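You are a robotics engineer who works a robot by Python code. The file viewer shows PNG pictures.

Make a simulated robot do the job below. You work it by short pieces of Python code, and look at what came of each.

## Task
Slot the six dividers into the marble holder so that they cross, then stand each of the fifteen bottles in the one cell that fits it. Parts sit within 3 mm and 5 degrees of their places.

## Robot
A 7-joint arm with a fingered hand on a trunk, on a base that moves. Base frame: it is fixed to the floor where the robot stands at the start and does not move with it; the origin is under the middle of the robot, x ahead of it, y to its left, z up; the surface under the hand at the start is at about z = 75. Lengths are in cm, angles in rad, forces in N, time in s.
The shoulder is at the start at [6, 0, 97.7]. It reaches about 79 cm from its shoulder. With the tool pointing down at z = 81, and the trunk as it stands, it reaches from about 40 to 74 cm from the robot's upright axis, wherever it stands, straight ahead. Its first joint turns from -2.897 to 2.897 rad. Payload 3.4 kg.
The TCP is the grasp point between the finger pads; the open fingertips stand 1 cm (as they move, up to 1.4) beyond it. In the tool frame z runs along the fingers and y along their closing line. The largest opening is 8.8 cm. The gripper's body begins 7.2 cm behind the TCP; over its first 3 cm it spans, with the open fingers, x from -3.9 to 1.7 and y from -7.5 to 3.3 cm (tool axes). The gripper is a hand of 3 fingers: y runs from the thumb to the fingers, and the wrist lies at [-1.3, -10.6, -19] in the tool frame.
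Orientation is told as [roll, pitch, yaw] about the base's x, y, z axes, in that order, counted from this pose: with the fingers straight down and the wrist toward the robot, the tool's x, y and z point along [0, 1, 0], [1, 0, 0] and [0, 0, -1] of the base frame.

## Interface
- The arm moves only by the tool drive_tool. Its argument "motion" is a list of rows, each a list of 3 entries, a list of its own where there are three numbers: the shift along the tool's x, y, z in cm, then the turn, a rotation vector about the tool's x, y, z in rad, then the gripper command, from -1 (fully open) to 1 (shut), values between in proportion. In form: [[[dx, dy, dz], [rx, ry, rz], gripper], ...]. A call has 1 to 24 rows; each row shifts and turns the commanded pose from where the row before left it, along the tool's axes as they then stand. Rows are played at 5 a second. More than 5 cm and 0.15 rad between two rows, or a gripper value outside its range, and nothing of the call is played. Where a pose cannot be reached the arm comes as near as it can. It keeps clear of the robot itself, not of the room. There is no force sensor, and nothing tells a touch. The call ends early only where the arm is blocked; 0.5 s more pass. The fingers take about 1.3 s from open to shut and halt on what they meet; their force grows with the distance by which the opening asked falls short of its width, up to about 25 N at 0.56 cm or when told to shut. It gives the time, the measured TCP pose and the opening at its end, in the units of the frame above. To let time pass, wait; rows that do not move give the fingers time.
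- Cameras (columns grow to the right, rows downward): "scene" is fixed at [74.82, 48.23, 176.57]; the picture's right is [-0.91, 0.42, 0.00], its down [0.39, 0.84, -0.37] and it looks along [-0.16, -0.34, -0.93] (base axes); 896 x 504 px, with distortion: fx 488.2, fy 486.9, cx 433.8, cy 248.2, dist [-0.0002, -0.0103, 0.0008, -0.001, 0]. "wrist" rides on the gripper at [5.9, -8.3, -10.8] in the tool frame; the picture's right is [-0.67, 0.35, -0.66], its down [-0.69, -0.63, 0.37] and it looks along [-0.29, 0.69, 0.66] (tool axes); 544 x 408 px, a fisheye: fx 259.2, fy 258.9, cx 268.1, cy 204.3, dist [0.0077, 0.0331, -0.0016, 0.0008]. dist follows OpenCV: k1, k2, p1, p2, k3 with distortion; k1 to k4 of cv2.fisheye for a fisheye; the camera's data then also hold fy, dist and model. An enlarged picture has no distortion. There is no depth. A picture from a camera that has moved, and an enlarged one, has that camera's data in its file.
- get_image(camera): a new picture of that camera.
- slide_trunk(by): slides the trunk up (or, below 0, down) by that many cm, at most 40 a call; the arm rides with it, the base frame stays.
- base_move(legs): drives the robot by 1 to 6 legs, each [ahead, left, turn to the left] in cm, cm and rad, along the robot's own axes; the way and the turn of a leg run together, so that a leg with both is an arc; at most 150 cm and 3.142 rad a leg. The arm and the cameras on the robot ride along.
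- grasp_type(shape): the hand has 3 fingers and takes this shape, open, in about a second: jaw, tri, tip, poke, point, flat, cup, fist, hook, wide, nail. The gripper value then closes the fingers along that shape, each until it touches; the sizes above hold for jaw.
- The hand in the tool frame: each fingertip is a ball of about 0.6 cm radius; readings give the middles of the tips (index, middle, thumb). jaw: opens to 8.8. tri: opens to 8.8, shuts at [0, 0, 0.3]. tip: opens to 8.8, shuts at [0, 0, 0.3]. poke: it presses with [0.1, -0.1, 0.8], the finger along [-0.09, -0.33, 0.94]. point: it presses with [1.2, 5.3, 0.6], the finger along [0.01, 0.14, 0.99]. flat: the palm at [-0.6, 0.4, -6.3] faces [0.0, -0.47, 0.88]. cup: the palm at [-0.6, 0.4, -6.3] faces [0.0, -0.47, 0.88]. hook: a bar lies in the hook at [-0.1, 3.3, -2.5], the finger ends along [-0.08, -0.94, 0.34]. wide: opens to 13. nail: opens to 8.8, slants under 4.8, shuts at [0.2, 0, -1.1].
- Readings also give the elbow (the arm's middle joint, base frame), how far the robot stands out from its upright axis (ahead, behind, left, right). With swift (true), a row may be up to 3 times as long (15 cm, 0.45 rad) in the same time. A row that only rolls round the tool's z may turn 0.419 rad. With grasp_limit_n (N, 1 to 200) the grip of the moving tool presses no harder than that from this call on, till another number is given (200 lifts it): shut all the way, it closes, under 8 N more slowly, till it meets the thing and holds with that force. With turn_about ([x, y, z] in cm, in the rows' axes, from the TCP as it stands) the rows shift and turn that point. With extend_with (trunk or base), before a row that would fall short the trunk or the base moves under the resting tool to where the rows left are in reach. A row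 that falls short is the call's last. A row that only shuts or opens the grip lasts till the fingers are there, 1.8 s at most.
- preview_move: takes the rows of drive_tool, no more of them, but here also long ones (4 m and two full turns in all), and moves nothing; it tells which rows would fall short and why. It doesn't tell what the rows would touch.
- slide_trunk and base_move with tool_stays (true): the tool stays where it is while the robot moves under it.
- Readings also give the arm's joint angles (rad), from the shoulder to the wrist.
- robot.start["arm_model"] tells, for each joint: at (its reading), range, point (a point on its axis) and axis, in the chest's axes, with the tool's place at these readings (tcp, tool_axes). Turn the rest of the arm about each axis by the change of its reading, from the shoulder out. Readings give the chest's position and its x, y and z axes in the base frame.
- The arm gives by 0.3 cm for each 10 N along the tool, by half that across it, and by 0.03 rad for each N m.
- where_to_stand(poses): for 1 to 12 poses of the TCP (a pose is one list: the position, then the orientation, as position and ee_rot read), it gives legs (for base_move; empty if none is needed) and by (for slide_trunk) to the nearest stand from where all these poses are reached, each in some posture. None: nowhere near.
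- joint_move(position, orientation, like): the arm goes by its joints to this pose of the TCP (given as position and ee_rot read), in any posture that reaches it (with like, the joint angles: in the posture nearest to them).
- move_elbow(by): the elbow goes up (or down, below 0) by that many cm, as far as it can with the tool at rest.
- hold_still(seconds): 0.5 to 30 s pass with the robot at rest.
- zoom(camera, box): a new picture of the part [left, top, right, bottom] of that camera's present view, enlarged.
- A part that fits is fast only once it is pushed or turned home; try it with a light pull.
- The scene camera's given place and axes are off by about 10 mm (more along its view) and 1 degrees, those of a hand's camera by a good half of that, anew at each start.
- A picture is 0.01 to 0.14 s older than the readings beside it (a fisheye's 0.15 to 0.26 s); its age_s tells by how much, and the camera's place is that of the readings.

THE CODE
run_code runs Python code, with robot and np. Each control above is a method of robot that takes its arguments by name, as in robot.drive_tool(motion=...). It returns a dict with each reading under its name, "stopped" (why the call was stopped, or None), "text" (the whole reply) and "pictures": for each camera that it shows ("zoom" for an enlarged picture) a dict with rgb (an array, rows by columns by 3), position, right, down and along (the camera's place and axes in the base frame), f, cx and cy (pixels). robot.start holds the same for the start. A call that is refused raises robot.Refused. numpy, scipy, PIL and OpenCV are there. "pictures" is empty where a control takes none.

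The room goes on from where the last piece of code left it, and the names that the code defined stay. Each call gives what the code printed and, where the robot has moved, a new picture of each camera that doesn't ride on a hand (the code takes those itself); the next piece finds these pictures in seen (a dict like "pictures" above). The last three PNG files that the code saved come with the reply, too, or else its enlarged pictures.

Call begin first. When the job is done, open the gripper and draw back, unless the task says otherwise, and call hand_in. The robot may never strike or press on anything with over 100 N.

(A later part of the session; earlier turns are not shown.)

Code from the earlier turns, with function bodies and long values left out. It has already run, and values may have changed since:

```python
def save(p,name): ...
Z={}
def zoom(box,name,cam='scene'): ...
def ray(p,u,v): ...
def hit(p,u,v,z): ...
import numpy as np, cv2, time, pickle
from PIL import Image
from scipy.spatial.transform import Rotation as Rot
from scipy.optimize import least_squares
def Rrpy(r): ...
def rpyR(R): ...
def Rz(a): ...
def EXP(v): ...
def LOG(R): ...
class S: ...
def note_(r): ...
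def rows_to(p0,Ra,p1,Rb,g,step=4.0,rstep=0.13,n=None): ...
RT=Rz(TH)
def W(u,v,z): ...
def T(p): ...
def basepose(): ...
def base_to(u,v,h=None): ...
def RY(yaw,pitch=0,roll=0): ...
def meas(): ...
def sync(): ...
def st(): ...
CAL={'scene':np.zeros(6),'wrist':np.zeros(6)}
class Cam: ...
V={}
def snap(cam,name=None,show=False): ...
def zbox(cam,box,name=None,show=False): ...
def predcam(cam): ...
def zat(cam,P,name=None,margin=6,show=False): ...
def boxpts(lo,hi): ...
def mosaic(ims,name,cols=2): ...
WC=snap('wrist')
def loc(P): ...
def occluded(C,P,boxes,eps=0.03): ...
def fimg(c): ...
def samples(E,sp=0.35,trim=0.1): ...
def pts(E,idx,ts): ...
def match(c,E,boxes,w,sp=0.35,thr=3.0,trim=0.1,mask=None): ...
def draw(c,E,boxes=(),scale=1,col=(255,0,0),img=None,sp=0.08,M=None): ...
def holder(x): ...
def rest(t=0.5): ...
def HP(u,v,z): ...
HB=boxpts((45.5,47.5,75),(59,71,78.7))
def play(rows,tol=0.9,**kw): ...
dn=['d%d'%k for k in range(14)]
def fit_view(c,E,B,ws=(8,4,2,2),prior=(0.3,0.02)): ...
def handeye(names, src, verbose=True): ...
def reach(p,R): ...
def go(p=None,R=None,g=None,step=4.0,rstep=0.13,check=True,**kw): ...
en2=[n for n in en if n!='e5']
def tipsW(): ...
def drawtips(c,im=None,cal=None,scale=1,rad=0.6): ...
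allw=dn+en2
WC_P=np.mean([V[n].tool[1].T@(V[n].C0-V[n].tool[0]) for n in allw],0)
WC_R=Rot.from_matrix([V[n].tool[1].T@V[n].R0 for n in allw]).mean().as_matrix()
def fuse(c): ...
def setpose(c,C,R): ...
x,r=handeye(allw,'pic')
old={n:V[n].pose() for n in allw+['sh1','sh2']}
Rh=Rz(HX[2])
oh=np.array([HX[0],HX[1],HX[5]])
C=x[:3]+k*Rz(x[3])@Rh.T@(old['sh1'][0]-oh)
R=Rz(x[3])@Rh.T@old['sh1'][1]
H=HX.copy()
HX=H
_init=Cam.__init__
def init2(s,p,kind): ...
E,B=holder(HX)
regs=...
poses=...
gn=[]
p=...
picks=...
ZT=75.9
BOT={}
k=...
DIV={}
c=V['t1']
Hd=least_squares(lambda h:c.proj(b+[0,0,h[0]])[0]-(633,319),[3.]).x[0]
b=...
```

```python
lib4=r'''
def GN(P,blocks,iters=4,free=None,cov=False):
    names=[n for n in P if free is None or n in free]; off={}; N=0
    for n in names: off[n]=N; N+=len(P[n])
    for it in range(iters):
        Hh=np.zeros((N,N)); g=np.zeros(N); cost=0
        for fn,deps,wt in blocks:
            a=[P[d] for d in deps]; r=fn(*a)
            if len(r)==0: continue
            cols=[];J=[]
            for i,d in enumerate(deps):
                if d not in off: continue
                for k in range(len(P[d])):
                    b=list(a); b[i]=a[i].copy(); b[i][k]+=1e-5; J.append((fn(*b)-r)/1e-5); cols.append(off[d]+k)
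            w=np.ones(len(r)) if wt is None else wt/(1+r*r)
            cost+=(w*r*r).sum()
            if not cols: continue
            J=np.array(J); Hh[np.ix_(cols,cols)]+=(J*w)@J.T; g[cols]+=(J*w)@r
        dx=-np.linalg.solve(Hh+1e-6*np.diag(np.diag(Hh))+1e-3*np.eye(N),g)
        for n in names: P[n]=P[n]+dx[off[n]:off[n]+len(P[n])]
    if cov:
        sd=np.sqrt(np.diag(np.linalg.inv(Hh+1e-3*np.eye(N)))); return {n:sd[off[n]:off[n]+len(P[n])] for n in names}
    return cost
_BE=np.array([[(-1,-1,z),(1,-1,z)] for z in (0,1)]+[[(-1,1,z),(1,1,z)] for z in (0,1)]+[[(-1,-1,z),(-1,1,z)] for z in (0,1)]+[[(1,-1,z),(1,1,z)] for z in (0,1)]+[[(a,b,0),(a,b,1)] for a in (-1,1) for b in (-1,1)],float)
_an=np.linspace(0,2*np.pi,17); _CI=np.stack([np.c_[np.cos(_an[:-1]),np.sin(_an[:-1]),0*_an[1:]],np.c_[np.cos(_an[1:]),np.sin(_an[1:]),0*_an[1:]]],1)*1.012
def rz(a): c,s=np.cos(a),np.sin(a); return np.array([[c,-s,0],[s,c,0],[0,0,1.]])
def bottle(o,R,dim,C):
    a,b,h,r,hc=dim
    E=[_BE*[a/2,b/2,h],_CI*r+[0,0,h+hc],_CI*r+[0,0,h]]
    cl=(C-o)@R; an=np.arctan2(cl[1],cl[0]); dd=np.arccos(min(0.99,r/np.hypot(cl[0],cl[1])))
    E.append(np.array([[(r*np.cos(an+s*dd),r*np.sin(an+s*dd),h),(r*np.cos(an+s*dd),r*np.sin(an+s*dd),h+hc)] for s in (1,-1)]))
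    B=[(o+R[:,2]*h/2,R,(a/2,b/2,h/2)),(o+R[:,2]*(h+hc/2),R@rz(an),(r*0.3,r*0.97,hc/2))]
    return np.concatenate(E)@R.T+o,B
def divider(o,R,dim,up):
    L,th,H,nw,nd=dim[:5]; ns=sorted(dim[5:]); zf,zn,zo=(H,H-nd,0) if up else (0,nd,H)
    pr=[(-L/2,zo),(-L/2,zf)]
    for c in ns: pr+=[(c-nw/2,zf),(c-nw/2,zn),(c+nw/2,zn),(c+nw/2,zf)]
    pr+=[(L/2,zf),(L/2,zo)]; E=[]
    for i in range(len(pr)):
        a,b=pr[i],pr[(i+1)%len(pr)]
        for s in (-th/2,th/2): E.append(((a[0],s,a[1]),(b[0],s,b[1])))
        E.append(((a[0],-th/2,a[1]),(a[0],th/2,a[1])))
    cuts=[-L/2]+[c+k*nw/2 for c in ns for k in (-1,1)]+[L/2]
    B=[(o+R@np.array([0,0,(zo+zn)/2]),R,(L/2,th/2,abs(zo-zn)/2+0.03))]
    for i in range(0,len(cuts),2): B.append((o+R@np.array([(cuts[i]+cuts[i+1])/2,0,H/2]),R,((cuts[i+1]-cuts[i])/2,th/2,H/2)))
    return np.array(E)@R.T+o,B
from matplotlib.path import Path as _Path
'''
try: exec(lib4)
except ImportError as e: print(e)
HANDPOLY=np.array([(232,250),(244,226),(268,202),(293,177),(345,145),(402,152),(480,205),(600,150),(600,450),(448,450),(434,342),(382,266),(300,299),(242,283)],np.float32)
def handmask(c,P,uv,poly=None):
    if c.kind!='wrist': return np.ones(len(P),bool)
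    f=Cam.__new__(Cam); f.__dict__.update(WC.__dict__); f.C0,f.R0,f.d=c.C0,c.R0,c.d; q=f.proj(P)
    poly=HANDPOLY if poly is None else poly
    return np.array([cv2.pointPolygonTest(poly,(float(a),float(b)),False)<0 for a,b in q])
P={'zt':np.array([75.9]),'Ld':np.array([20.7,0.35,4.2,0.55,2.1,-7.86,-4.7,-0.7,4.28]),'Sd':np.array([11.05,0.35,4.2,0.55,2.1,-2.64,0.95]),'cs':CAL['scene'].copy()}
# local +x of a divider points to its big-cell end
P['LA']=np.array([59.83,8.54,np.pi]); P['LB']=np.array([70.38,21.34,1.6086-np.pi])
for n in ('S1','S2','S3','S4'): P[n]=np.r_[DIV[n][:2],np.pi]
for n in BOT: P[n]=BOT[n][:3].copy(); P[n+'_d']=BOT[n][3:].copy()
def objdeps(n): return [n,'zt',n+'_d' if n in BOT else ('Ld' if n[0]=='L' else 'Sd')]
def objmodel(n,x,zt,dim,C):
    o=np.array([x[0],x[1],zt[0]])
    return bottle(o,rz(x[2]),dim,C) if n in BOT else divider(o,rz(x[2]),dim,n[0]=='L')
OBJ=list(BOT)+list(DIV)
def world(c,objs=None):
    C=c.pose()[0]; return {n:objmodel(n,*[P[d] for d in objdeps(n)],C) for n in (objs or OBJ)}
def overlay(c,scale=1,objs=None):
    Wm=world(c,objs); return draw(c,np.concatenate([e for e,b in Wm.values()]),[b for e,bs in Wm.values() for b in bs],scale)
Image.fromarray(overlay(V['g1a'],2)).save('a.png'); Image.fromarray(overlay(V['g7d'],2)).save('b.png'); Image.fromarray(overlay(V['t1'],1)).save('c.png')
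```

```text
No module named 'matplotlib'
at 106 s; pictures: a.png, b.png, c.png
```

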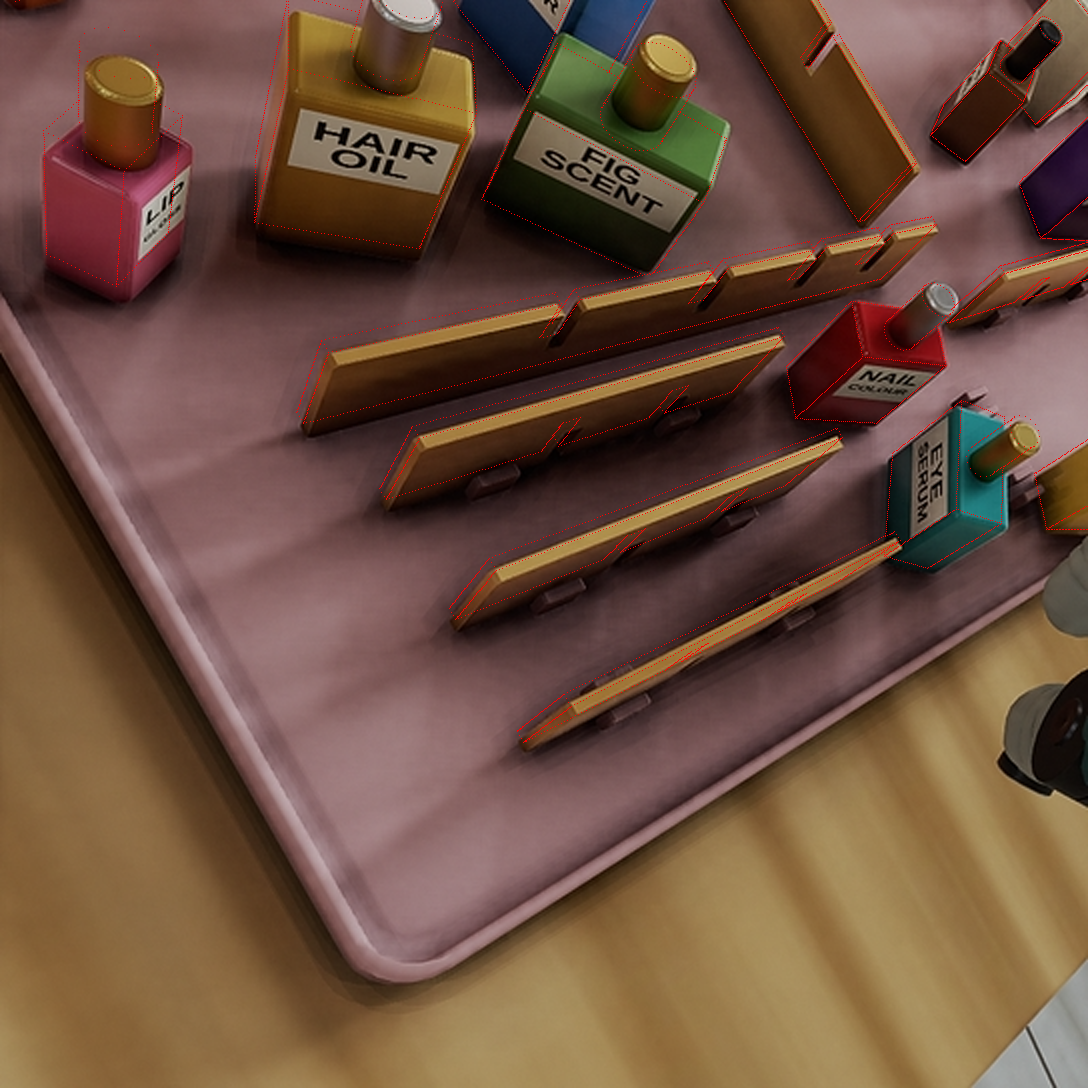

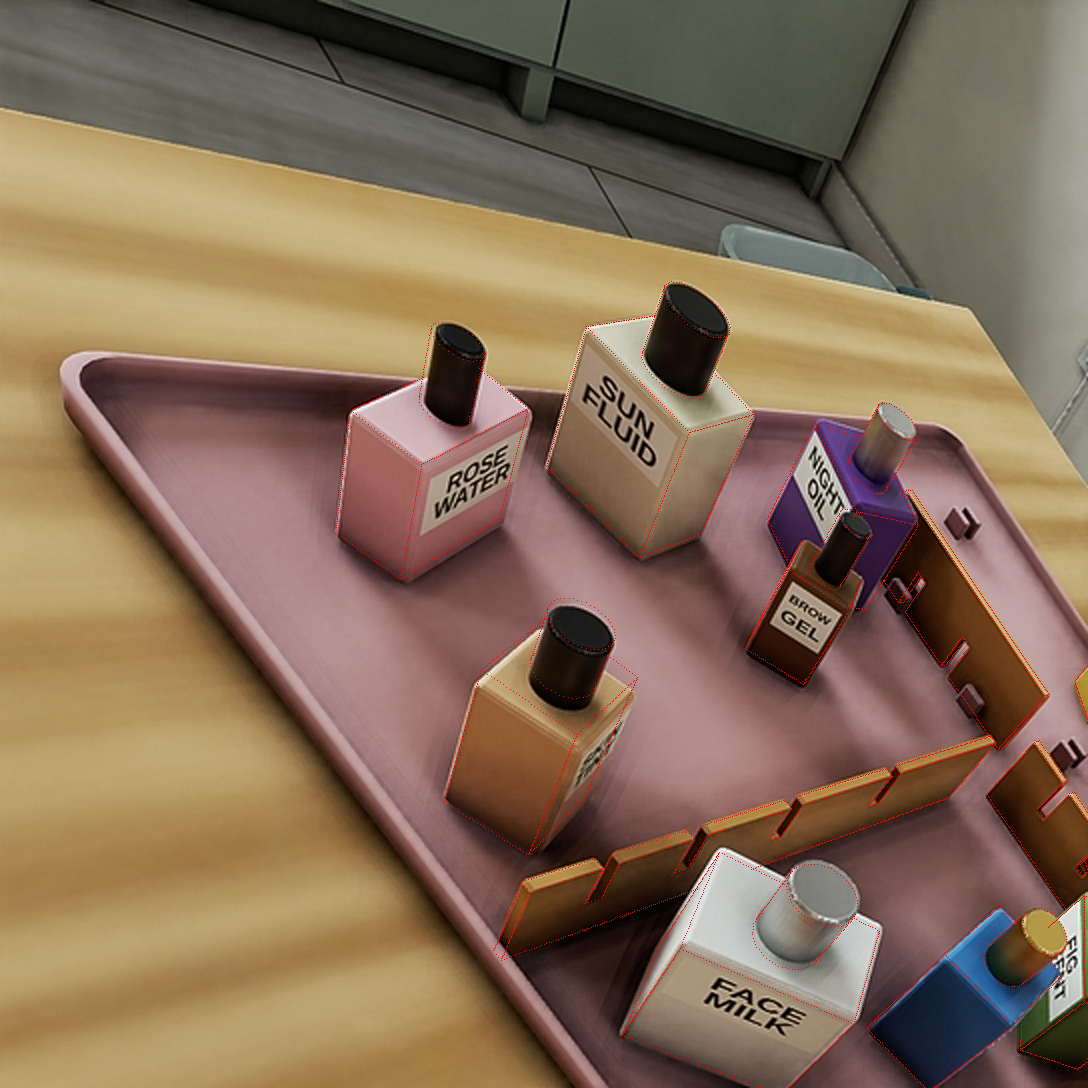

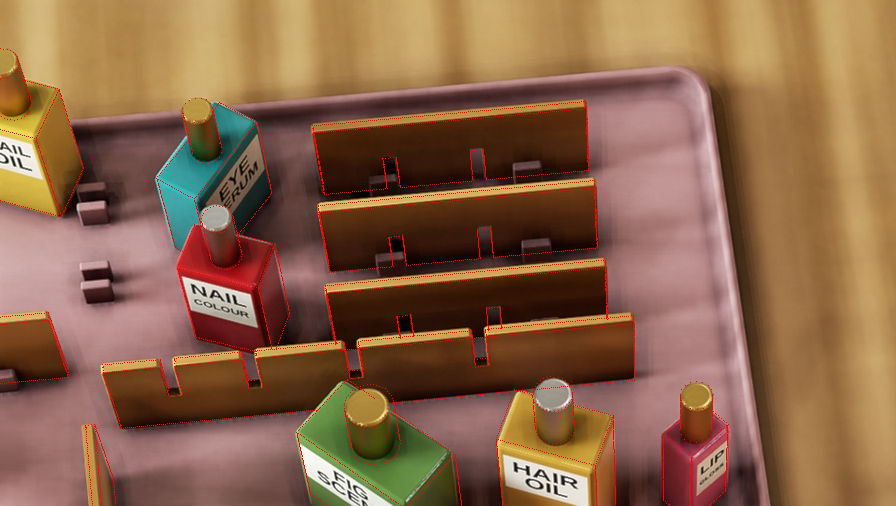

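```python
def tray_blocks(views,w,objs=None,allobjs=None):
    blocks=[]
    for vn in views:
        c=V[vn]; Wm=world(c,allobjs); boxes=[b for e,bs in Wm.values() for b in bs]; C=c.pose()[0]
        cn='cs' if c.kind=='scene' else 'd_'+vn[:-1]
        for n in (objs or OBJ):
            M=match(c,Wm[n][0],boxes,w,sp=0.3,thr=4,trim=0.12,mask=handmask)
            if len(M[0])<6: continue
            def fn(x,zt,dim,cp,n=n,M=M,c=c,C=C,sg=max(0.7,w/4)):
                E,_=objmodel(n,x,zt,dim,C); Q=pts(E,M[0],M[1])
                uv=c.proj(Q,cp) if c.kind=='scene' else c.proj(Q,None,cp)
                return ((uv-M[2])*M[3]).sum(1)/sg
            blocks.append((fn,objdeps(n)+[cn],M[4]*0.3))
    return blocks
def hold_blocks(views,w):
    E,B=holder(HX); out=[]
    for vn in views:
        c=V[vn]; M=match(c,E,B,w); Q=pts(E,M[0],M[1])
        out.append((lambda cp,c=c,M=M,Q=Q:((c.proj(Q,cp)-M[2])*M[3]).sum(1)/0.7,['cs'],M[4]*0.3))
    return out
pri=[(lambda c:c/np.array([1,1,1.5,.017,.017,.017]),['cs'],None)]
for k in set('d_'+n[:-1] for n in gn): P[k]=np.zeros(6); pri.append((lambda d:d/np.array([.06,.06,.06,.0015,.0015,.001]),[k],None))
P['hair_d'][2]=6.3; P['gloss_d'][2]=4.7; P['tint_d'][2]=6.0
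def push():
    CAL['scene']=P['cs'].copy()
    for n in gn: V[n].d=P['d_'+n[:-1]].copy()
t0=time.time()
for w in (10,7,5,3,3,2):
    bl=tray_blocks(['t1','t2','t3','t4']+gn,w)+hold_blocks(['sh1','sh2'],3)+pri
    cost=GN(P,bl,2); push(); print(w,cost,time.time()-t0)
for k,v in P.items(): print(k,v)
Image.fromarray(overlay(V['g1a'],2)).save('a.png'); Image.fromarray(overlay(V['g7d'],2)).save('b.png'); Image.fromarray(overlay(V['t3'],1)).save('c.png')
```

```text
10 3237.813608595965 5.515047311782837
7 3073.3143303446614 11.265360832214355
5 3053.7778566494703 17.313889741897583
3 3613.4782424217497 23.463078022003174
3 3503.6510871539404 29.476736068725586
2 2881.7718030124647 33.368765115737915
zt [75.505]
Ld [20.805  0.39   4.331  0.519  2.205 -7.897 -4.702 -0.701  4.286]
Sd [11.105 -0.     4.325  0.472 -7.761 -2.662  0.938]
cs [ 0.699  0.618 -1.799 -0.001  0.008 -0.004]
LA [59.832  8.349  3.147]
LB [70.502 21.199 -1.533]
S1 [55.813 -1.7    3.147]
S2 [55.795  2.1    3.146]
S3 [55.783  5.899  3.146]
S4 [77.697  5.961  3.148]
fig [59.949 13.551 -0.755]
fig_d [5.237 2.972 5.539 0.798 2.598]
hair [53.029 14.444 -0.423]
hair_d [3.849 2.474 6.706 0.699 2.545]
gloss [47.642 14.016  0.71 ]
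gloss_d [1.99  1.728 4.943 0.606 2.509]
toner [61.538 19.844 -1.349]
toner_d [3.785 3.365 6.305 0.909 2.535]
lipoil [48.686 23.399 -1.253]
lipoil_d [3.797 1.676 6.545 0.597 2.53 ]
milk [65.392 26.952  0.681]
milk_d [5.336 3.82  6.717 1.054 2.526]
lash [57.966 28.66  -0.798]
lash_d [2.936 1.494 6.037 0.607 2.504]
tint [75.007 27.903 -1.029]
tint_d [3.25  2.944 5.862 0.802 2.498]
rose [85.294 24.886 -1.11 ]
rose_d [5.361 1.96  5.151 0.594 2.507]
sun [86.295 16.668  0.283]
sun_d [4.185 3.881 6.544 1.037 2.518]
brow [78.775 14.426  0.65 ]
brow_d [2.431 2.144 5.147 0.591 2.522]
night [82.914  9.524 -0.233]
night_d [4.088 2.987 6.037 0.813 2.519]
nailoil [73.048 -3.421 -0.436]
nailoil_d [2.765 2.57  5.633 0.704 2.506]
eye [65.603 -0.864  0.963]
eye_d [4.269 2.042 4.954 0.611 2.504]
nailcol [65.108  4.424 -0.409]
nailcol_d [3.143 2.156 5.308 0.606 2.532]
d_g4 [ 0.118  0.051  0.014  0.001  0.002 -0.001]
d_g0 [ 0.009  0.06  -0.026 -0.001  0.    -0.   ]
d_g7 [ 0.025  0.044 -0.087  0.001 -0.    -0.001]
d_g5 [ 0.05   0.006 -0.016  0.001  0.001 -0.   ]
d_g1 [ 0.028  0.041 -0.105  0.001  0.002  0.001]
d_g6 [-0.029  0.073 -0.019  0.    -0.     0.001]
d_g3 [ 0.059  0.029 -0.01  -0.     0.001 -0.   ]
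at 106 s; pictures: a.png, b.png, c.png
```

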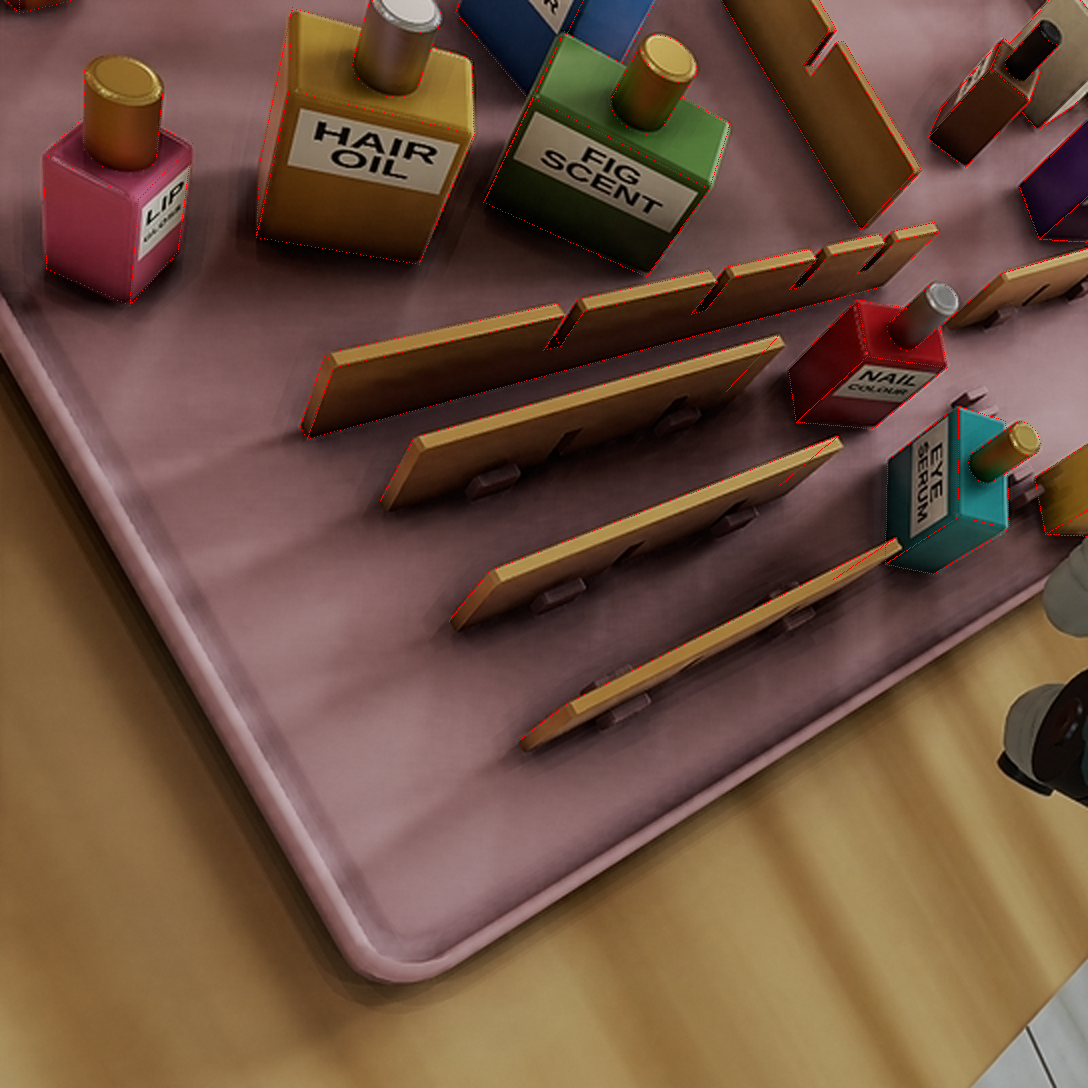

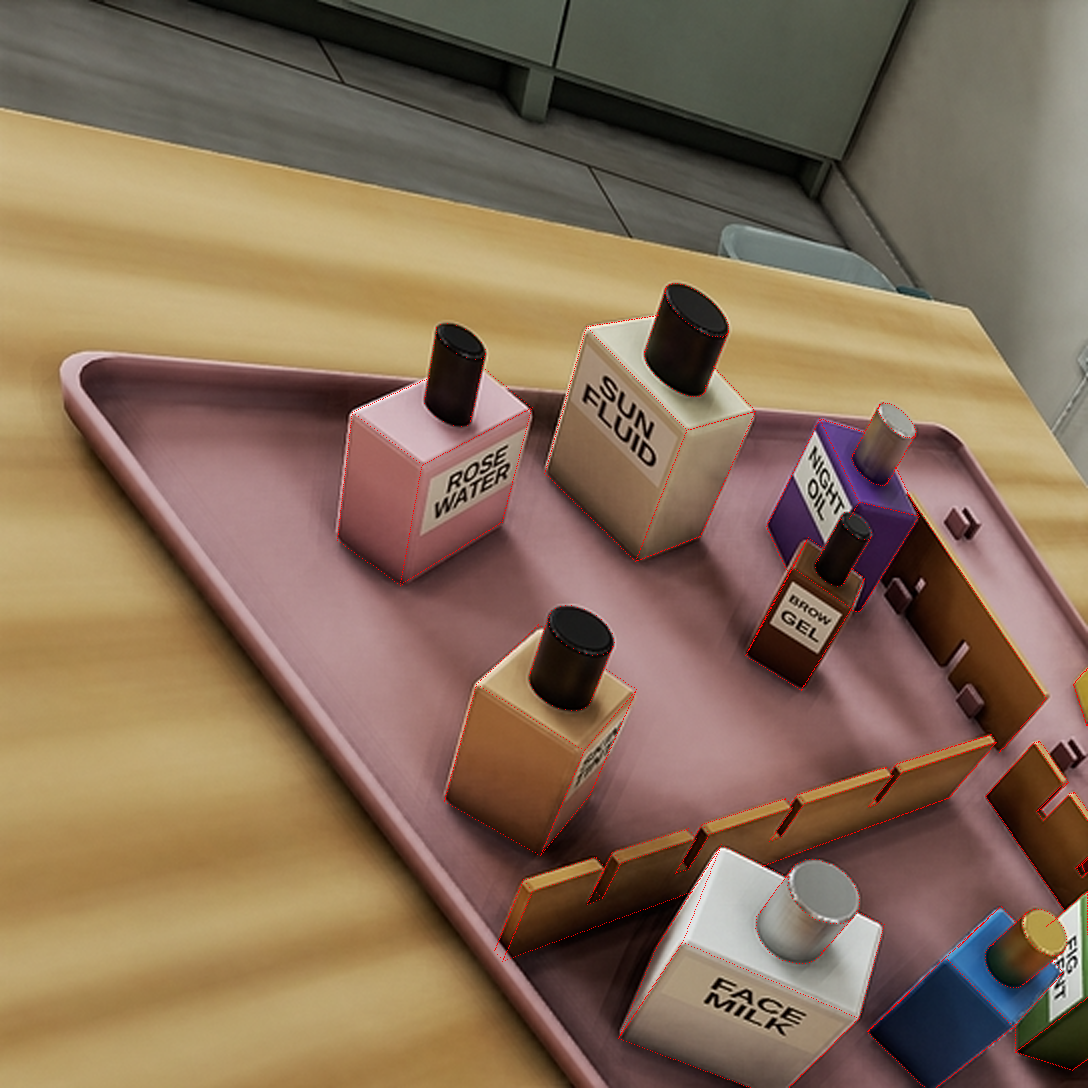

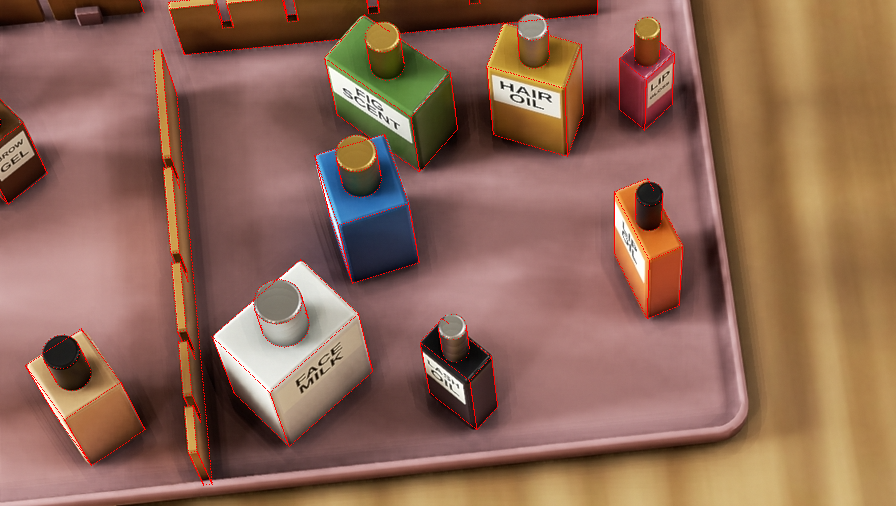

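```python
P['Sd']=np.array([11.1,0.39,4.33,0.52,2.2,-2.645,0.945])
COLW=[2.1,2.9,3.8]; ROWW=[5.3,4.3,3.3,2.5,1.7]
CELL={'rose':(0,0),'fig':(0,1),'milk':(0,2),'eye':(1,0),'night':(1,1),'sun':(1,2),'nailcol':(2,0),'tint':(2,1),'toner':(2,2),'brow':(3,0),'nailoil':(3,1),'hair':(3,2),'gloss':(4,0),'lash':(4,1),'lipoil':(4,2)}
for n,(i,j) in CELL.items(): P[n+'_d'][:2]=sorted([ROWW[i],COLW[j]])[::-1]
P['toner_d'][2]=6.6
free=[k for k in P if k not in('Sd',)]
for w in (4,3,2,2):
    bl=tray_blocks(['t1','t2','t3','t4']+gn,w)+hold_blocks(['sh1','sh2'],3)+pri
    cost=GN(P,bl,2,free=free if w>2 else None); push(); print(w,cost)
for k,v in P.items():
    if k[-2:]=='_d' or k in('Sd','Ld','zt','cs') or k in DIV: print(k,v)
print(S.last['elbow'])
go((52,36,102),RY(0)); st()
for shape in ('jaw','tri','tip'):
    r=note_(robot.grasp_type(shape=shape)); print(shape,r['fingertips'])
    for g in (0.3,0.5,0.7,0.85,1.0):
        r=go(g=g); print('  ',g,r['grip_width'],r['fingertips'])
r=note_(robot.grasp_type(shape='jaw')); S.g=-1; st()
```

```text
4 3712.408471570436
3 3836.799593914266
2 3170.841492105945
2 2968.5901629446257
zt [75.502]
Ld [20.809  0.391  4.328  0.52   2.204 -7.901 -4.701 -0.701  4.287]
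Sd [11.121  0.391  4.33   0.533  2.215 -2.648  0.949]
cs [ 0.717  0.616 -1.8   -0.001  0.008 -0.004]
LA [59.833  8.342  3.147]
LB [70.504 21.194 -1.533]
S1 [55.817 -1.9    3.145]
S2 [55.802  1.898  3.144]
S3 [55.788  5.697  3.145]
S4 [77.774  5.76   3.145]
fig_d [5.309 2.88  5.625 0.807 2.517]
hair_d [3.85  2.477 6.704 0.699 2.544]
gloss_d [2.021 1.719 4.926 0.606 2.522]
toner_d [3.777 3.307 6.326 0.913 2.517]
lipoil_d [3.798 1.681 6.538 0.597 2.531]
milk_d [5.336 3.821 6.713 1.055 2.524]
lash_d [2.937 1.493 6.033 0.608 2.502]
tint_d [3.291 2.943 5.845 0.801 2.512]
rose_d [5.364 1.956 5.147 0.593 2.508]
sun_d [4.205 3.88  6.537 1.037 2.519]
brow_d [2.442 2.141 5.142 0.592 2.522]
night_d [4.156 2.94  6.033 0.813 2.522]
nailoil_d [2.775 2.559 5.632 0.705 2.507]
eye_d [4.287 2.024 4.961 0.613 2.497]
nailcol_d [3.17  2.141 5.309 0.606 2.532]
[32.28, 27.46, 106.84]
cmd [ 52.  36. 102.] [-0.0, 0.0, -0.0] err [-0.272  0.019 -0.09 ] [-0.004, -0.003, -0.0] w 0.63 q [-1.73, 0.79, -1.74, 1.66, 0.79, 0.99, -0.03] base [ 4.15 14.58  0.  ] chest z 97.6
jaw [[0.5, 4.4, 0.27], [-0.91, 4.28, 0.43], [0.03, -4.32, 0.31]]
   0.3 2.9 [[0.53, 2.17, 0.3], [-0.87, 2.08, 0.43], [-0.05, -2.13, 0.27]]
   0.5 2.09 [[0.55, 1.69, 0.29], [-0.86, 1.67, 0.3], [-0.01, -1.43, 0.22]]
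   0.7 0.99 [[0.47, 1.15, 0.21], [-0.85, 1.07, 0.28], [0.07, -0.85, 0.16]]
   0.85 0.73 [[0.4, 0.63, 0.15], [-0.91, 0.41, 0.11], [0.03, 0.0, -0.11]]
   1.0 0.03 [[0.63, 0.22, 0.22], [-0.88, 0.25, 0.15], [-0.09, 0.27, 0.0]]
tri [[0.7, 4.28, 0.41], [-0.77, 4.42, 0.39], [-0.01, -4.5, 0.31]]
   0.3 3.02 [[0.7, 2.12, 0.29], [-0.68, 2.07, 0.36], [0.03, -2.21, 0.33]]
   0.5 2.03 [[0.73, 1.61, 0.33], [-0.67, 1.55, 0.24], [0.02, -1.46, 0.18]]
   0.7 1.25 [[0.66, 1.34, 0.36], [-0.73, 1.34, 0.38], [0.03, -1.33, 0.24]]
   0.85 0.83 [[0.72, 0.94, 0.24], [-0.71, 0.94, 0.33], [0.02, -1.04, 0.2]]
   1.0 0.0 [[0.66, 0.16, 0.31], [-0.78, -0.04, 0.17], [-0.03, 0.06, 0.13]]
tip [[0.13, 4.27, 0.42], [-0.73, -0.34, -3.81], [0.08, -4.37, 0.29]]
   0.3 2.99 [[-0.02, 1.99, 0.3], [-0.83, -0.21, -3.87], [0.01, -2.22, 0.22]]
   0.5 2.04 [[0.11, 1.6, 0.3], [-0.82, -0.33, -4.03], [0.0, -1.63, 0.15]]
   0.7 1.2 [[0.04, 1.17, 0.36], [-0.7, -0.25, -4.01], [-0.06, -1.36, 0.16]]
   0.85 0.64 [[0.03, 0.78, 0.33], [-0.7, -0.25, -4.01], [-0.04, -0.91, 0.23]]
   1.0 0.0 [[0.4, -1.05, -0.18], [-0.8, -0.25, -4.34], [-0.47, 0.52, -0.3]]
cmd [ 52.  36. 102.] [-0.0, 0.0, -0.0] err [-0.146 -0.045 -0.07 ] [-0.004, -0.003, -0.0] w 8.19 q [-1.72, 0.79, -1.74, 1.65, 0.79, 0.99, -0.03] base [ 4.15 14.58  0.  ] chest z 97.6
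at 131 s; pictures: scene
```

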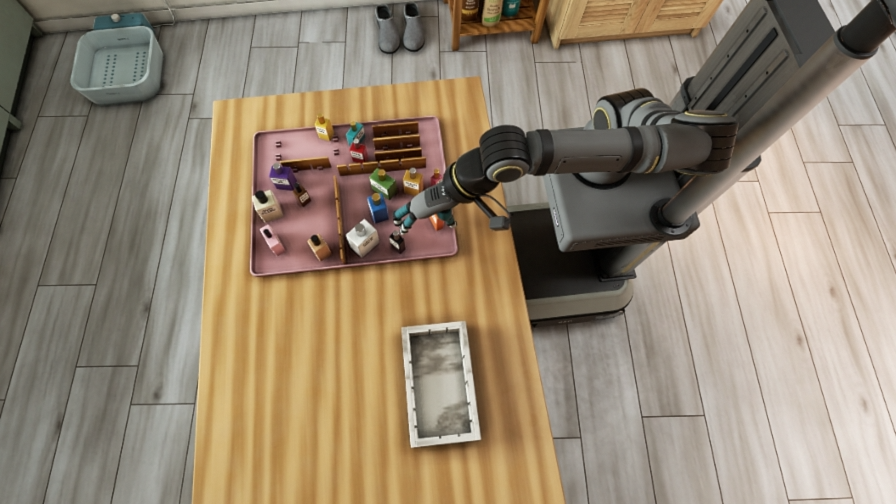

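```python
note_(robot.grasp_type(shape='tri')); S.g=-1
go((54,50,112),RY(0),g=0.7)
print(reach((56,62,115),RY(0,0,1.5))[1])
go((56,60,115),RY(0,0,1.5)); rest(); st(); print(S.last['fingertips'],S.last['elbow'])
p,R=meas()
c=zat('scene',p+boxpts((-1,-5,-8),(1,5,2))@R.T,'side',margin=0)
def grid(c,p,R,ax=(1,2),r0=(-5,5),r1=(-8,2)):
    E=[]
    for a in range(r0[0],r0[1]+1):
        q=np.zeros((2,3)); q[:,ax[0]]=a; q[:,ax[1]]=r1; E.append(q)
    for b in range(r1[0],r1[1]+1):
        q=np.zeros((2,3)); q[:,ax[1]]=b; q[:,ax[0]]=r0; E.append(q)
    return np.array(E)@R.T+p
im=drawtips(c,draw(c,grid(c,p,R),scale=1.5,col=(255,255,0),sp=0.1),scale=1.5); Image.fromarray(im).save('a.png')
go(g=0.3); rest(); print(S.last['fingertips'],S.last['grip_width'])
c=zat('scene',p+boxpts((-1,-5,-8),(1,5,2))@R.T,'side2',margin=0)
im=drawtips(c,draw(c,grid(c,p,R),scale=1.5,col=(255,255,0),sp=0.1),scale=1.5); Image.fromarray(im).save('b.png')
```

```text
Traceback (most recent call last):
  File "code22", line 2, in <module>
    go((54,50,112),RY(0),g=0.7)
    ~~^^^^^^^^^^^^^^^^^^^^^^^^^
  File "code14", line 9, in go
    if not t.startswith('every row'): raise RuntimeError('preview: '+t)
                                      ^^^^^^^^^^^^^^^^^^^^^^^^^^^^^^^^^
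RuntimeError: preview: would fall short: row 5 (row 5: the arm is stretched; short by 0.6 cm and 0.0 rad; the last pose is in reach with the trunk moved by 10.0 cm; with extend_with the robot looks for a place from which the rows are in reach)
fingertips at the last pose, as now bent (base frame): [[71.5, 30.0, 111.7], [71.3, 28.6, 111.7], [62.0, 32.3, 111.9]]
at 132 s; pictures: scene
```

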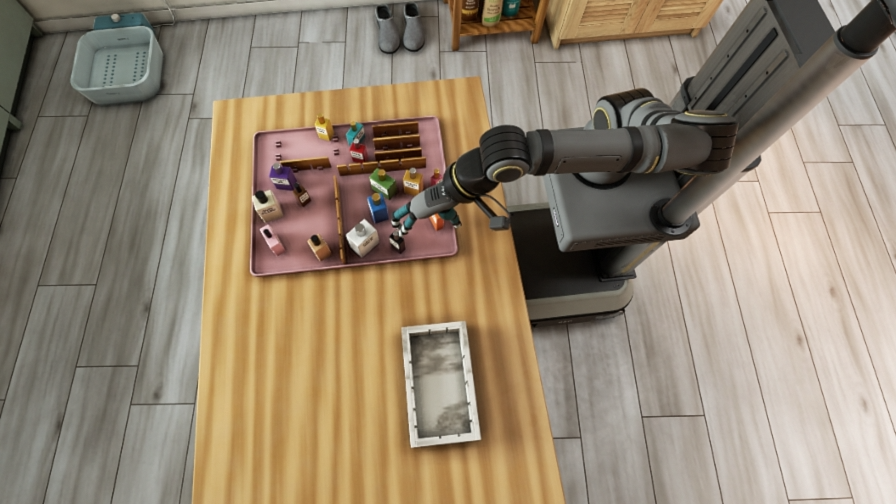

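```python
go((54,40,106),RY(0,0,0.5),g=0.7)
go((55,58,110),RY(0,0,1.5)); rest(); st(); print(S.last['fingertips'],S.last['elbow'])
p,R=meas()
c=zat('scene',p+boxpts((-1,-5,-8),(1,5,2))@R.T,'side',margin=0)
def grid(c,p,R,ax=(1,2),r0=(-5,5),r1=(-8,2)):
    E=[]
    for a in range(r0[0],r0[1]+1):
        q=np.zeros((2,3)); q[:,ax[0]]=a; q[:,ax[1]]=r1; E.append(q)
    for b in range(r1[0],r1[1]+1):
        q=np.zeros((2,3)); q[:,ax[1]]=b; q[:,ax[0]]=r0; E.append(q)
    return np.array(E)@R.T+p
im=drawtips(c,draw(c,grid(c,p,R),scale=1.5,col=(255,255,0),sp=0.1),scale=1.5); Image.fromarray(im).save('a.png')
go(g=0.3); rest(); print(S.last['fingertips'],S.last['grip_width'])
c=zat('scene',p+boxpts((-1,-5,-8),(1,5,2))@R.T,'side2',margin=0)
im=drawtips(c,draw(c,grid(c,p,R),scale=1.5,col=(255,255,0),sp=0.1),scale=1.5); Image.fromarray(im).save('b.png')
```

```text
cmd [ 55.  58. 110.] [1.5, -0.0, 0.0] err [ 0.096 -0.007  0.04 ] [-0.006, -0.001, 0.003] w 1.24 q [-1.39, 0.61, -1.04, 1.64, 2.44, 0.74, -0.51] base [ 4.15 14.58  0.  ] chest z 97.66
[[0.78, 1.19, 0.32], [-0.77, 1.22, 0.31], [0.01, -1.3, 0.28]] [23.9, 23.83, 118.28]
[[0.76, 2.13, 0.33], [-0.72, 2.02, 0.33], [0.02, -2.17, 0.23]] 2.99
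at 139 s; pictures: scene, a.png, b.png
```

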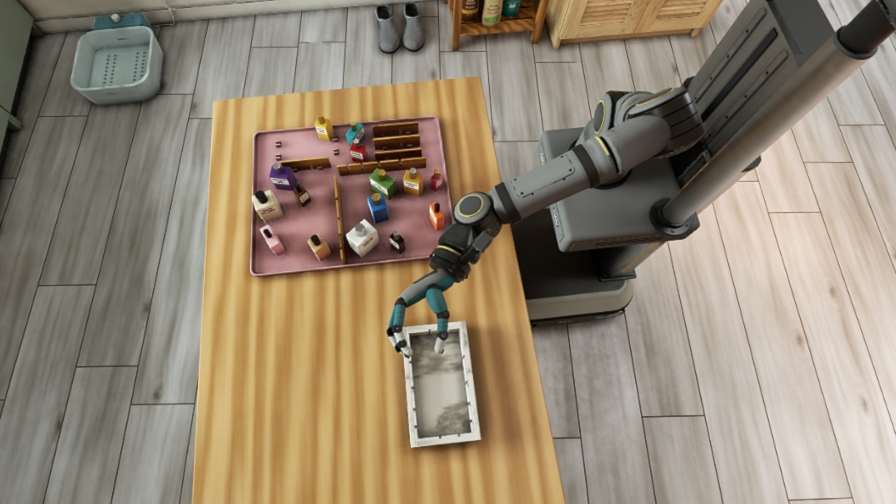

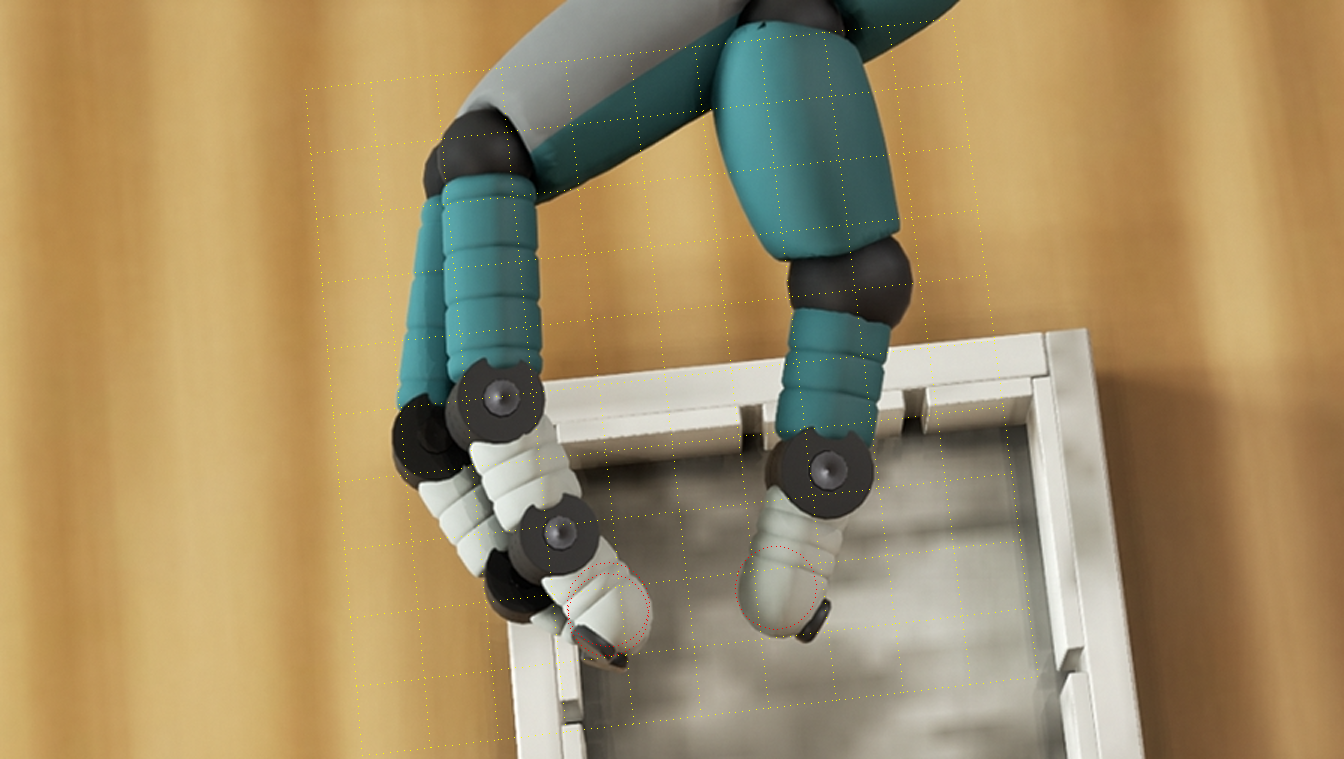

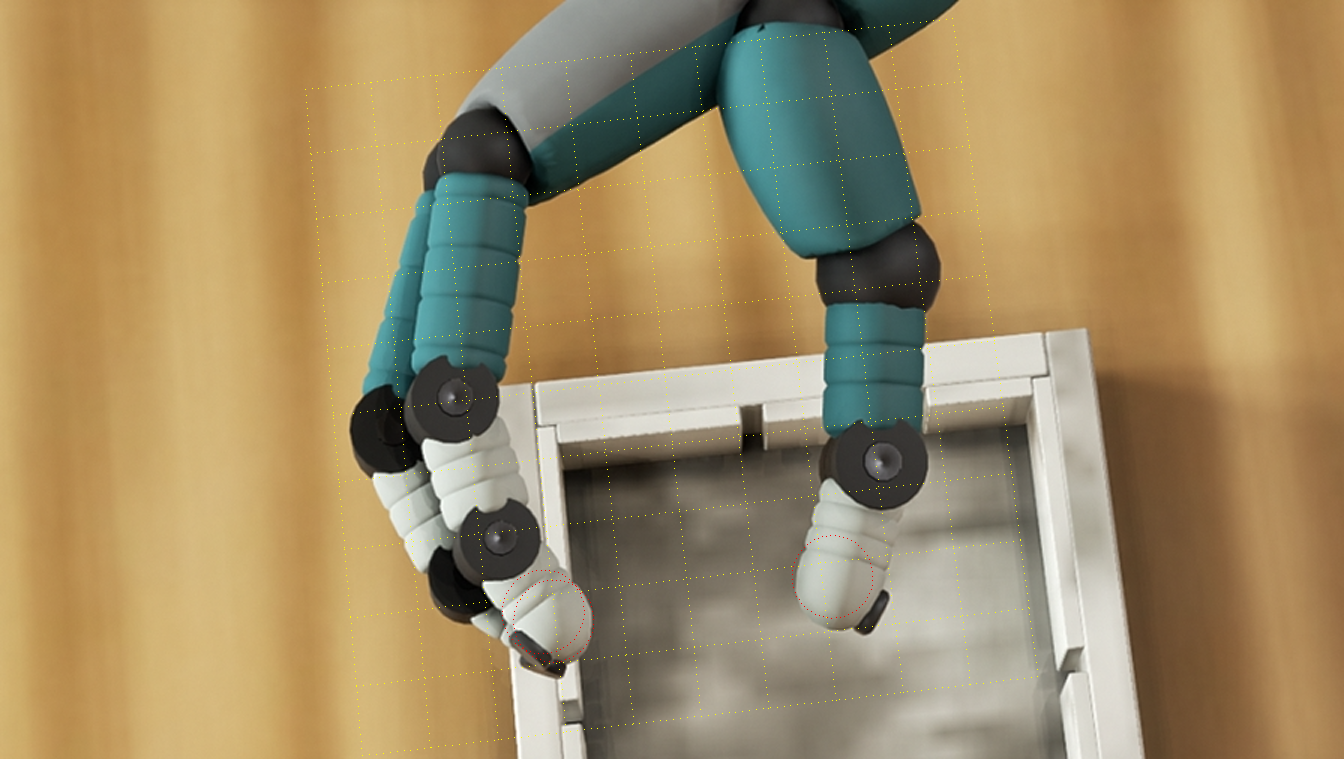

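```python
lib5=r'''
def toolof(c):
    C,R=c.pose(); cal=CAL['wrist']; Rt=R@(WC_R@EXP(cal[3:])).T
    return C-Rt@(WC_P+WC_R@cal[:3]),Rt
ONTRAY=list(OBJ)
PLACED={}   # name -> (o,R)
def dimof(n): return P[objdeps(n)[2]]
def posed(n,o,R,C): return bottle(o,R,dimof(n),C) if n in BOT else divider(o,R,dimof(n),n[0]=='L')
def traypose(n): return np.array([P[n][0],P[n][1],P['zt'][0]]),rz(P[n][2])
def static(c,skip=()):
    C=c.pose()[0]; Es=[];Bs=[]
    for n in ONTRAY:
        if n in skip: continue
        e,b=posed(n,*traypose(n),C); Es.append(e); Bs+=b
    for n,(o,R) in PLACED.items():
        if n in skip: continue
        e,b=posed(n,o,R,C); Es.append(e); Bs+=b
    e,b=holder(HX); Es.append(e); Bs+=b
    return np.concatenate(Es),Bs
def locate(cs,held=None,ws=(10,5,3,2),skip=(),hws=None,hprior=(0.4,0.15),fixcam=False,scene=()):
    """cs: wrist views at one pose. held=(name,o_tool,R_tool). returns tool pose and refined held"""
    c0=cs[0]; Q={'d':c0.d.copy(),'h':np.zeros(6)}
    def hp_(d,h):
        old=c0.d; c0.d=d; p,R=toolof(c0); c0.d=old
        Rh=held[2]@EXP(h[3:]); top=np.array([0,0,TOPZ(held[0])]); oh=held[1]+held[2]@top+h[:3]-Rh@top
        return p+R@oh,R@Rh,oh,Rh
    for k,w0 in enumerate(ws):
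        bl=[(lambda d:d/np.array([.08,.08,.08,.002,.002,.0015]),['d'],None),(lambda h:h/np.r_[[hprior[0]]*3,[hprior[1]]*3],['h'],None)]; ns=nh=0
        for c in list(cs)+list(scene):
            wr=c.kind=='wrist'
            if wr: c.d=Q['d'].copy()
            E,B=static(c,skip); C=c.pose()[0]; sc_=max(1,c.f/700) if wr else 1
            w=int(round(w0*(sc_ if w0>2 else 1)))
            if held:
                o,R,_,_=hp_(Q['d'],Q['h']); Eh,Bh=posed(held[0],o,R,C); B=B+Bh
                wh=w if hws is None else int(round(hws[k]*(sc_ if hws[k]>2 else 1)))
                M=match(c,Eh,B,wh,sp=0.15,thr=4,trim=0.12,mask=handmask if wr else armmask); nh+=len(M[0])
                def fn(d,h,c=c,M=M,C=C,sg=max(0.7,wh/4),wr=wr):
                    o,R,_,_=hp_(d,h); e,_=posed(held[0],o,R,C)
                    return ((c.proj(pts(e,M[0],M[1]),None,d if wr else None)-M[2])*M[3]).sum(1)/sg
                if len(M[0]): bl.append((fn,['d','h'],M[4]*0.3))
            if wr and not fixcam:
                M=match(c,E,B,w,sp=0.25,thr=4,trim=0.12,mask=handmask); X=pts(E,M[0],M[1]); ns+=len(X)
                if len(X): bl.append((lambda d,c=c,M=M,X=X,sg=max(0.7,w/4):((c.proj(X,None,d)-M[2])*M[3]).sum(1)/sg,['d'],M[4]*0.3))
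        GN(Q,bl,3,free=['d','h'] if held else ['d'])
    for c in cs: c.d=Q['d'].copy()
    rs=[np.median(abs(fn(*[Q[d] for d in deps])))*0.7 for fn,deps,wt in bl[2:]]
    p,R=toolof(c0); S.off=(p-S.p,R@S.R.T)
    print('loc: n',ns,nh,'med px',np.round(rs,2).tolist(),'d',Q['d'],'tool',p,np.round(rpyR(R),4).tolist())
    if held:
        o,Ro,oh,Rh=hp_(Q['d'],Q['h']); return p,R,(held[0],oh,Rh),o,Ro
    return p,R
def armmask(c,Pp,uv):
    p,R=meas(); C=c.pose()[0]
    bs=[(p+R@np.array([0,0.6,-3.5]),R,(1.9,4.2,4.6)),(p+R@np.array([-1,-5,-12]),R,(4.5,8.5,5.5)),(p+R@np.array([-1.3,-10.6,-19]),R,(7,7,7)),(p+R@np.array([5.9,-8.3,-11.5]),R,(2.5,2.5,2.5))]
    return ~occluded(C,Pp,bs)
def TOPZ(n): d=dimof(n); return d[2]+d[4]-1 if n in BOT else d[2]-0.8
def show(c,name,held=None,scale=1.6,tips=False,skip=()):
    E,B=static(c,skip); C=c.pose()[0]
    if held: e,b=posed(*held,C); B=B+b
    im=draw(c,E,B,scale,col=(0,255,255),sp=0.15)
    if held: im=draw(c,e,B,scale,img=im,sp=0.12)
    if tips: im=drawtips(c,im,scale=scale)
    if name: Image.fromarray(im).save(name)
    return im
QH=[0,0.2,0,1.9,0,0.6,0]
def jmove(p,R,like=QH):
    r=robot.joint_move(position=W(*p).tolist(),orientation=rpyR(RT@R).tolist(),like=list(like)); S.p=np.array(p,float); S.R=R.copy(); note_(r); st()
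    pm,Rm=meas()
    if np.linalg.norm(pm-S.p)>0.9: sync(); raise RuntimeError('jmove off')
def corr(p,R,pt,Rt,**kw):
    """true pose is (p,R); move so it becomes (pt,Rt)"""
    return go(S.p+(pt-p),Rt@R.T@S.R,**kw)
'''
exec(lib5)
go((54,40,106),RY(0,0,0.5),g=0.7); go((52,30,102),RY(0))
base_to(4,30,0)
o,Ro=traypose('LB'); gx=1.2
gp=o+Ro@np.array([gx,0,P['Ld'][2]-0.5]); gR=RY(P['LB'][2]+np.pi/2); print(gp,rpyR(gR))
jmove(gp+[-8,0,16],gR)
go(gp+[0,0,4],gR); rest(); st()
c=zat('wrist',boxpts((62,9,75.5),(78,32,82)),'k'); p,R=locate([c]); show(c,'a.png',tips=True); print(S.last['fingertips'])
```

```text
base [ 3.807 30.093  0.001]
[70.55  19.995 79.329] [0.    0.    0.038]
cmd [62.55  19.995 95.329] [0.0, 0.0, 0.038] err [-0.038  0.096 -0.099] [0.002, 0.003, -0.002] w 1.07 q [0.37, 0.4, 0.13, 1.48, 0.21, 0.66, -0.43] base [ 3.82 30.06  0.  ] chest z 97.54
cmd [70.55  19.995 83.329] [0.0, 0.0, 0.038] err [ 0.218 -0.087 -0.059] [0.003, 0.001, -0.003] w 1.07 q [0.29, 0.87, 0.11, 1.12, 0.18, 0.54, -0.41] base [ 3.81 30.07  0.  ] chest z 97.54
loc: n 2589 0 med px [0.33] d [ 0.067 -0.001 -0.047 -0.002 -0.001  0.001] tool [70.835 19.965 83.254] [0.0005, 0.0001, 0.0377]
[[0.77, 1.25, 0.44], [-0.69, 1.21, 0.31], [0.03, -1.33, 0.28]]
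at 150 s; pictures: scene, a.png
```

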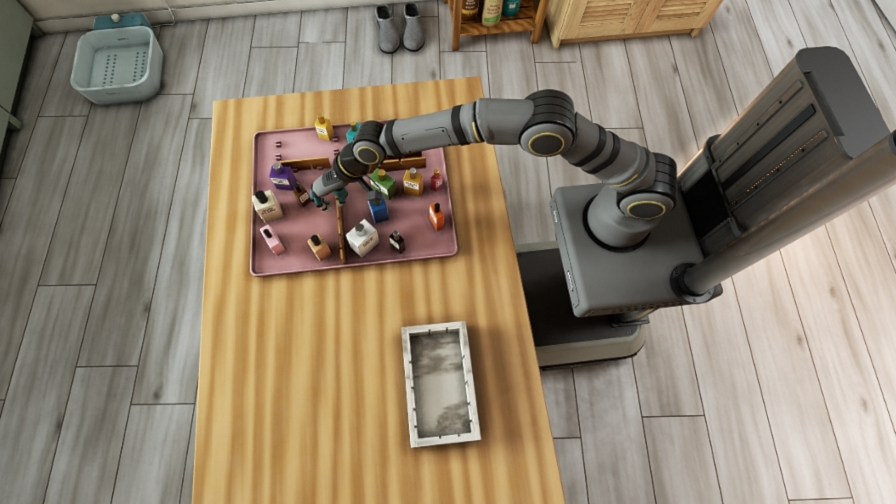

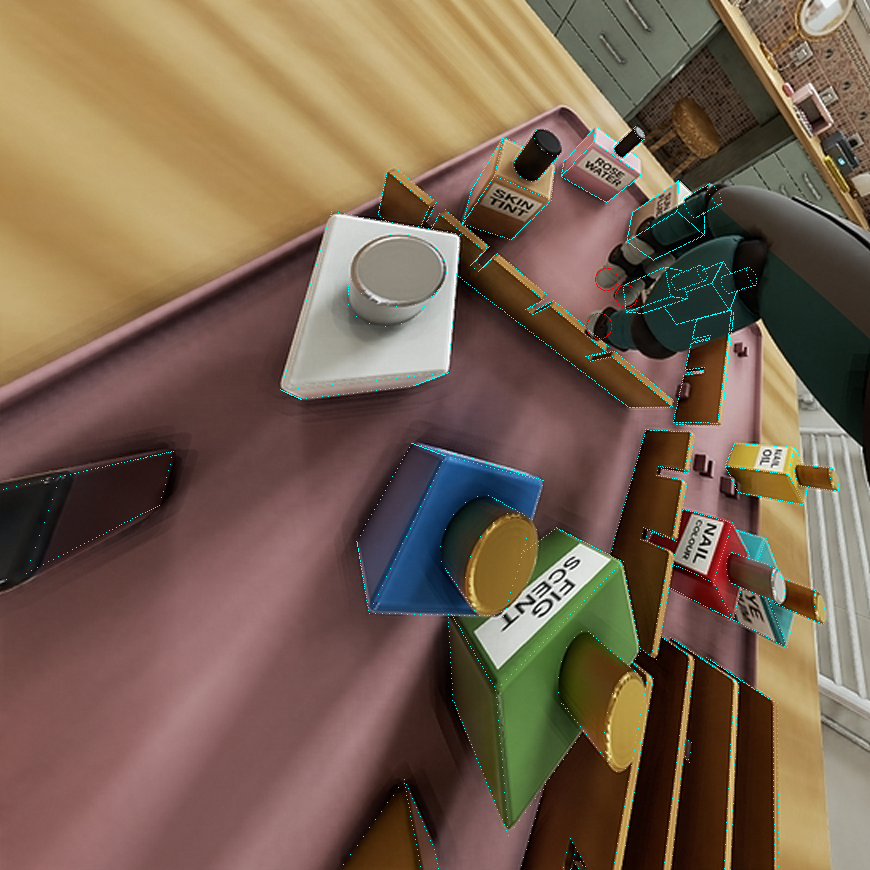

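```python
corr(p,R,gp+[0,0,1.8],gR,step=1.5); rest()
def wz(box=(150,130,380,360),name='k'): return zbox('wrist',box,name)
c=wz(); p,R=locate([c]); print('err',p-gp)
corr(p,R,gp,gR,step=0.7); rest()
c=wz(); p,R=locate([c]); print('err',p-gp); show(c,'a.png',tips=True); st()
c2=zbox('wrist',(205,195,305,295),'k2',show=True)
```

```text
loc: n 711 0 med px [0.33] d [ 0.075 -0.009 -0.093 -0.001 -0.001  0.001] tool [70.533 19.991 81.173] [0.0008, 0.0002, 0.0377]
err [-0.016 -0.004  1.844]
loc: n 575 0 med px [0.36] d [-0.019  0.003  0.031 -0.002 -0.001  0.   ] tool [70.406 19.975 79.343] [0.0009, 0.0002, 0.0377]
err [-0.143 -0.02   0.014]
cmd [70.28  20.029 79.36 ] [-0.001, -0.0, 0.038] err [ 0.213 -0.053 -0.06 ] [0.004, 0.001, -0.003] w 1.07 q [0.31, 0.92, 0.13, 1.17, 0.18, 0.44, -0.44] base [ 3.81 30.07  0.  ] chest z 97.54
at 153 s; pictures: scene, a.png, k2.png
```

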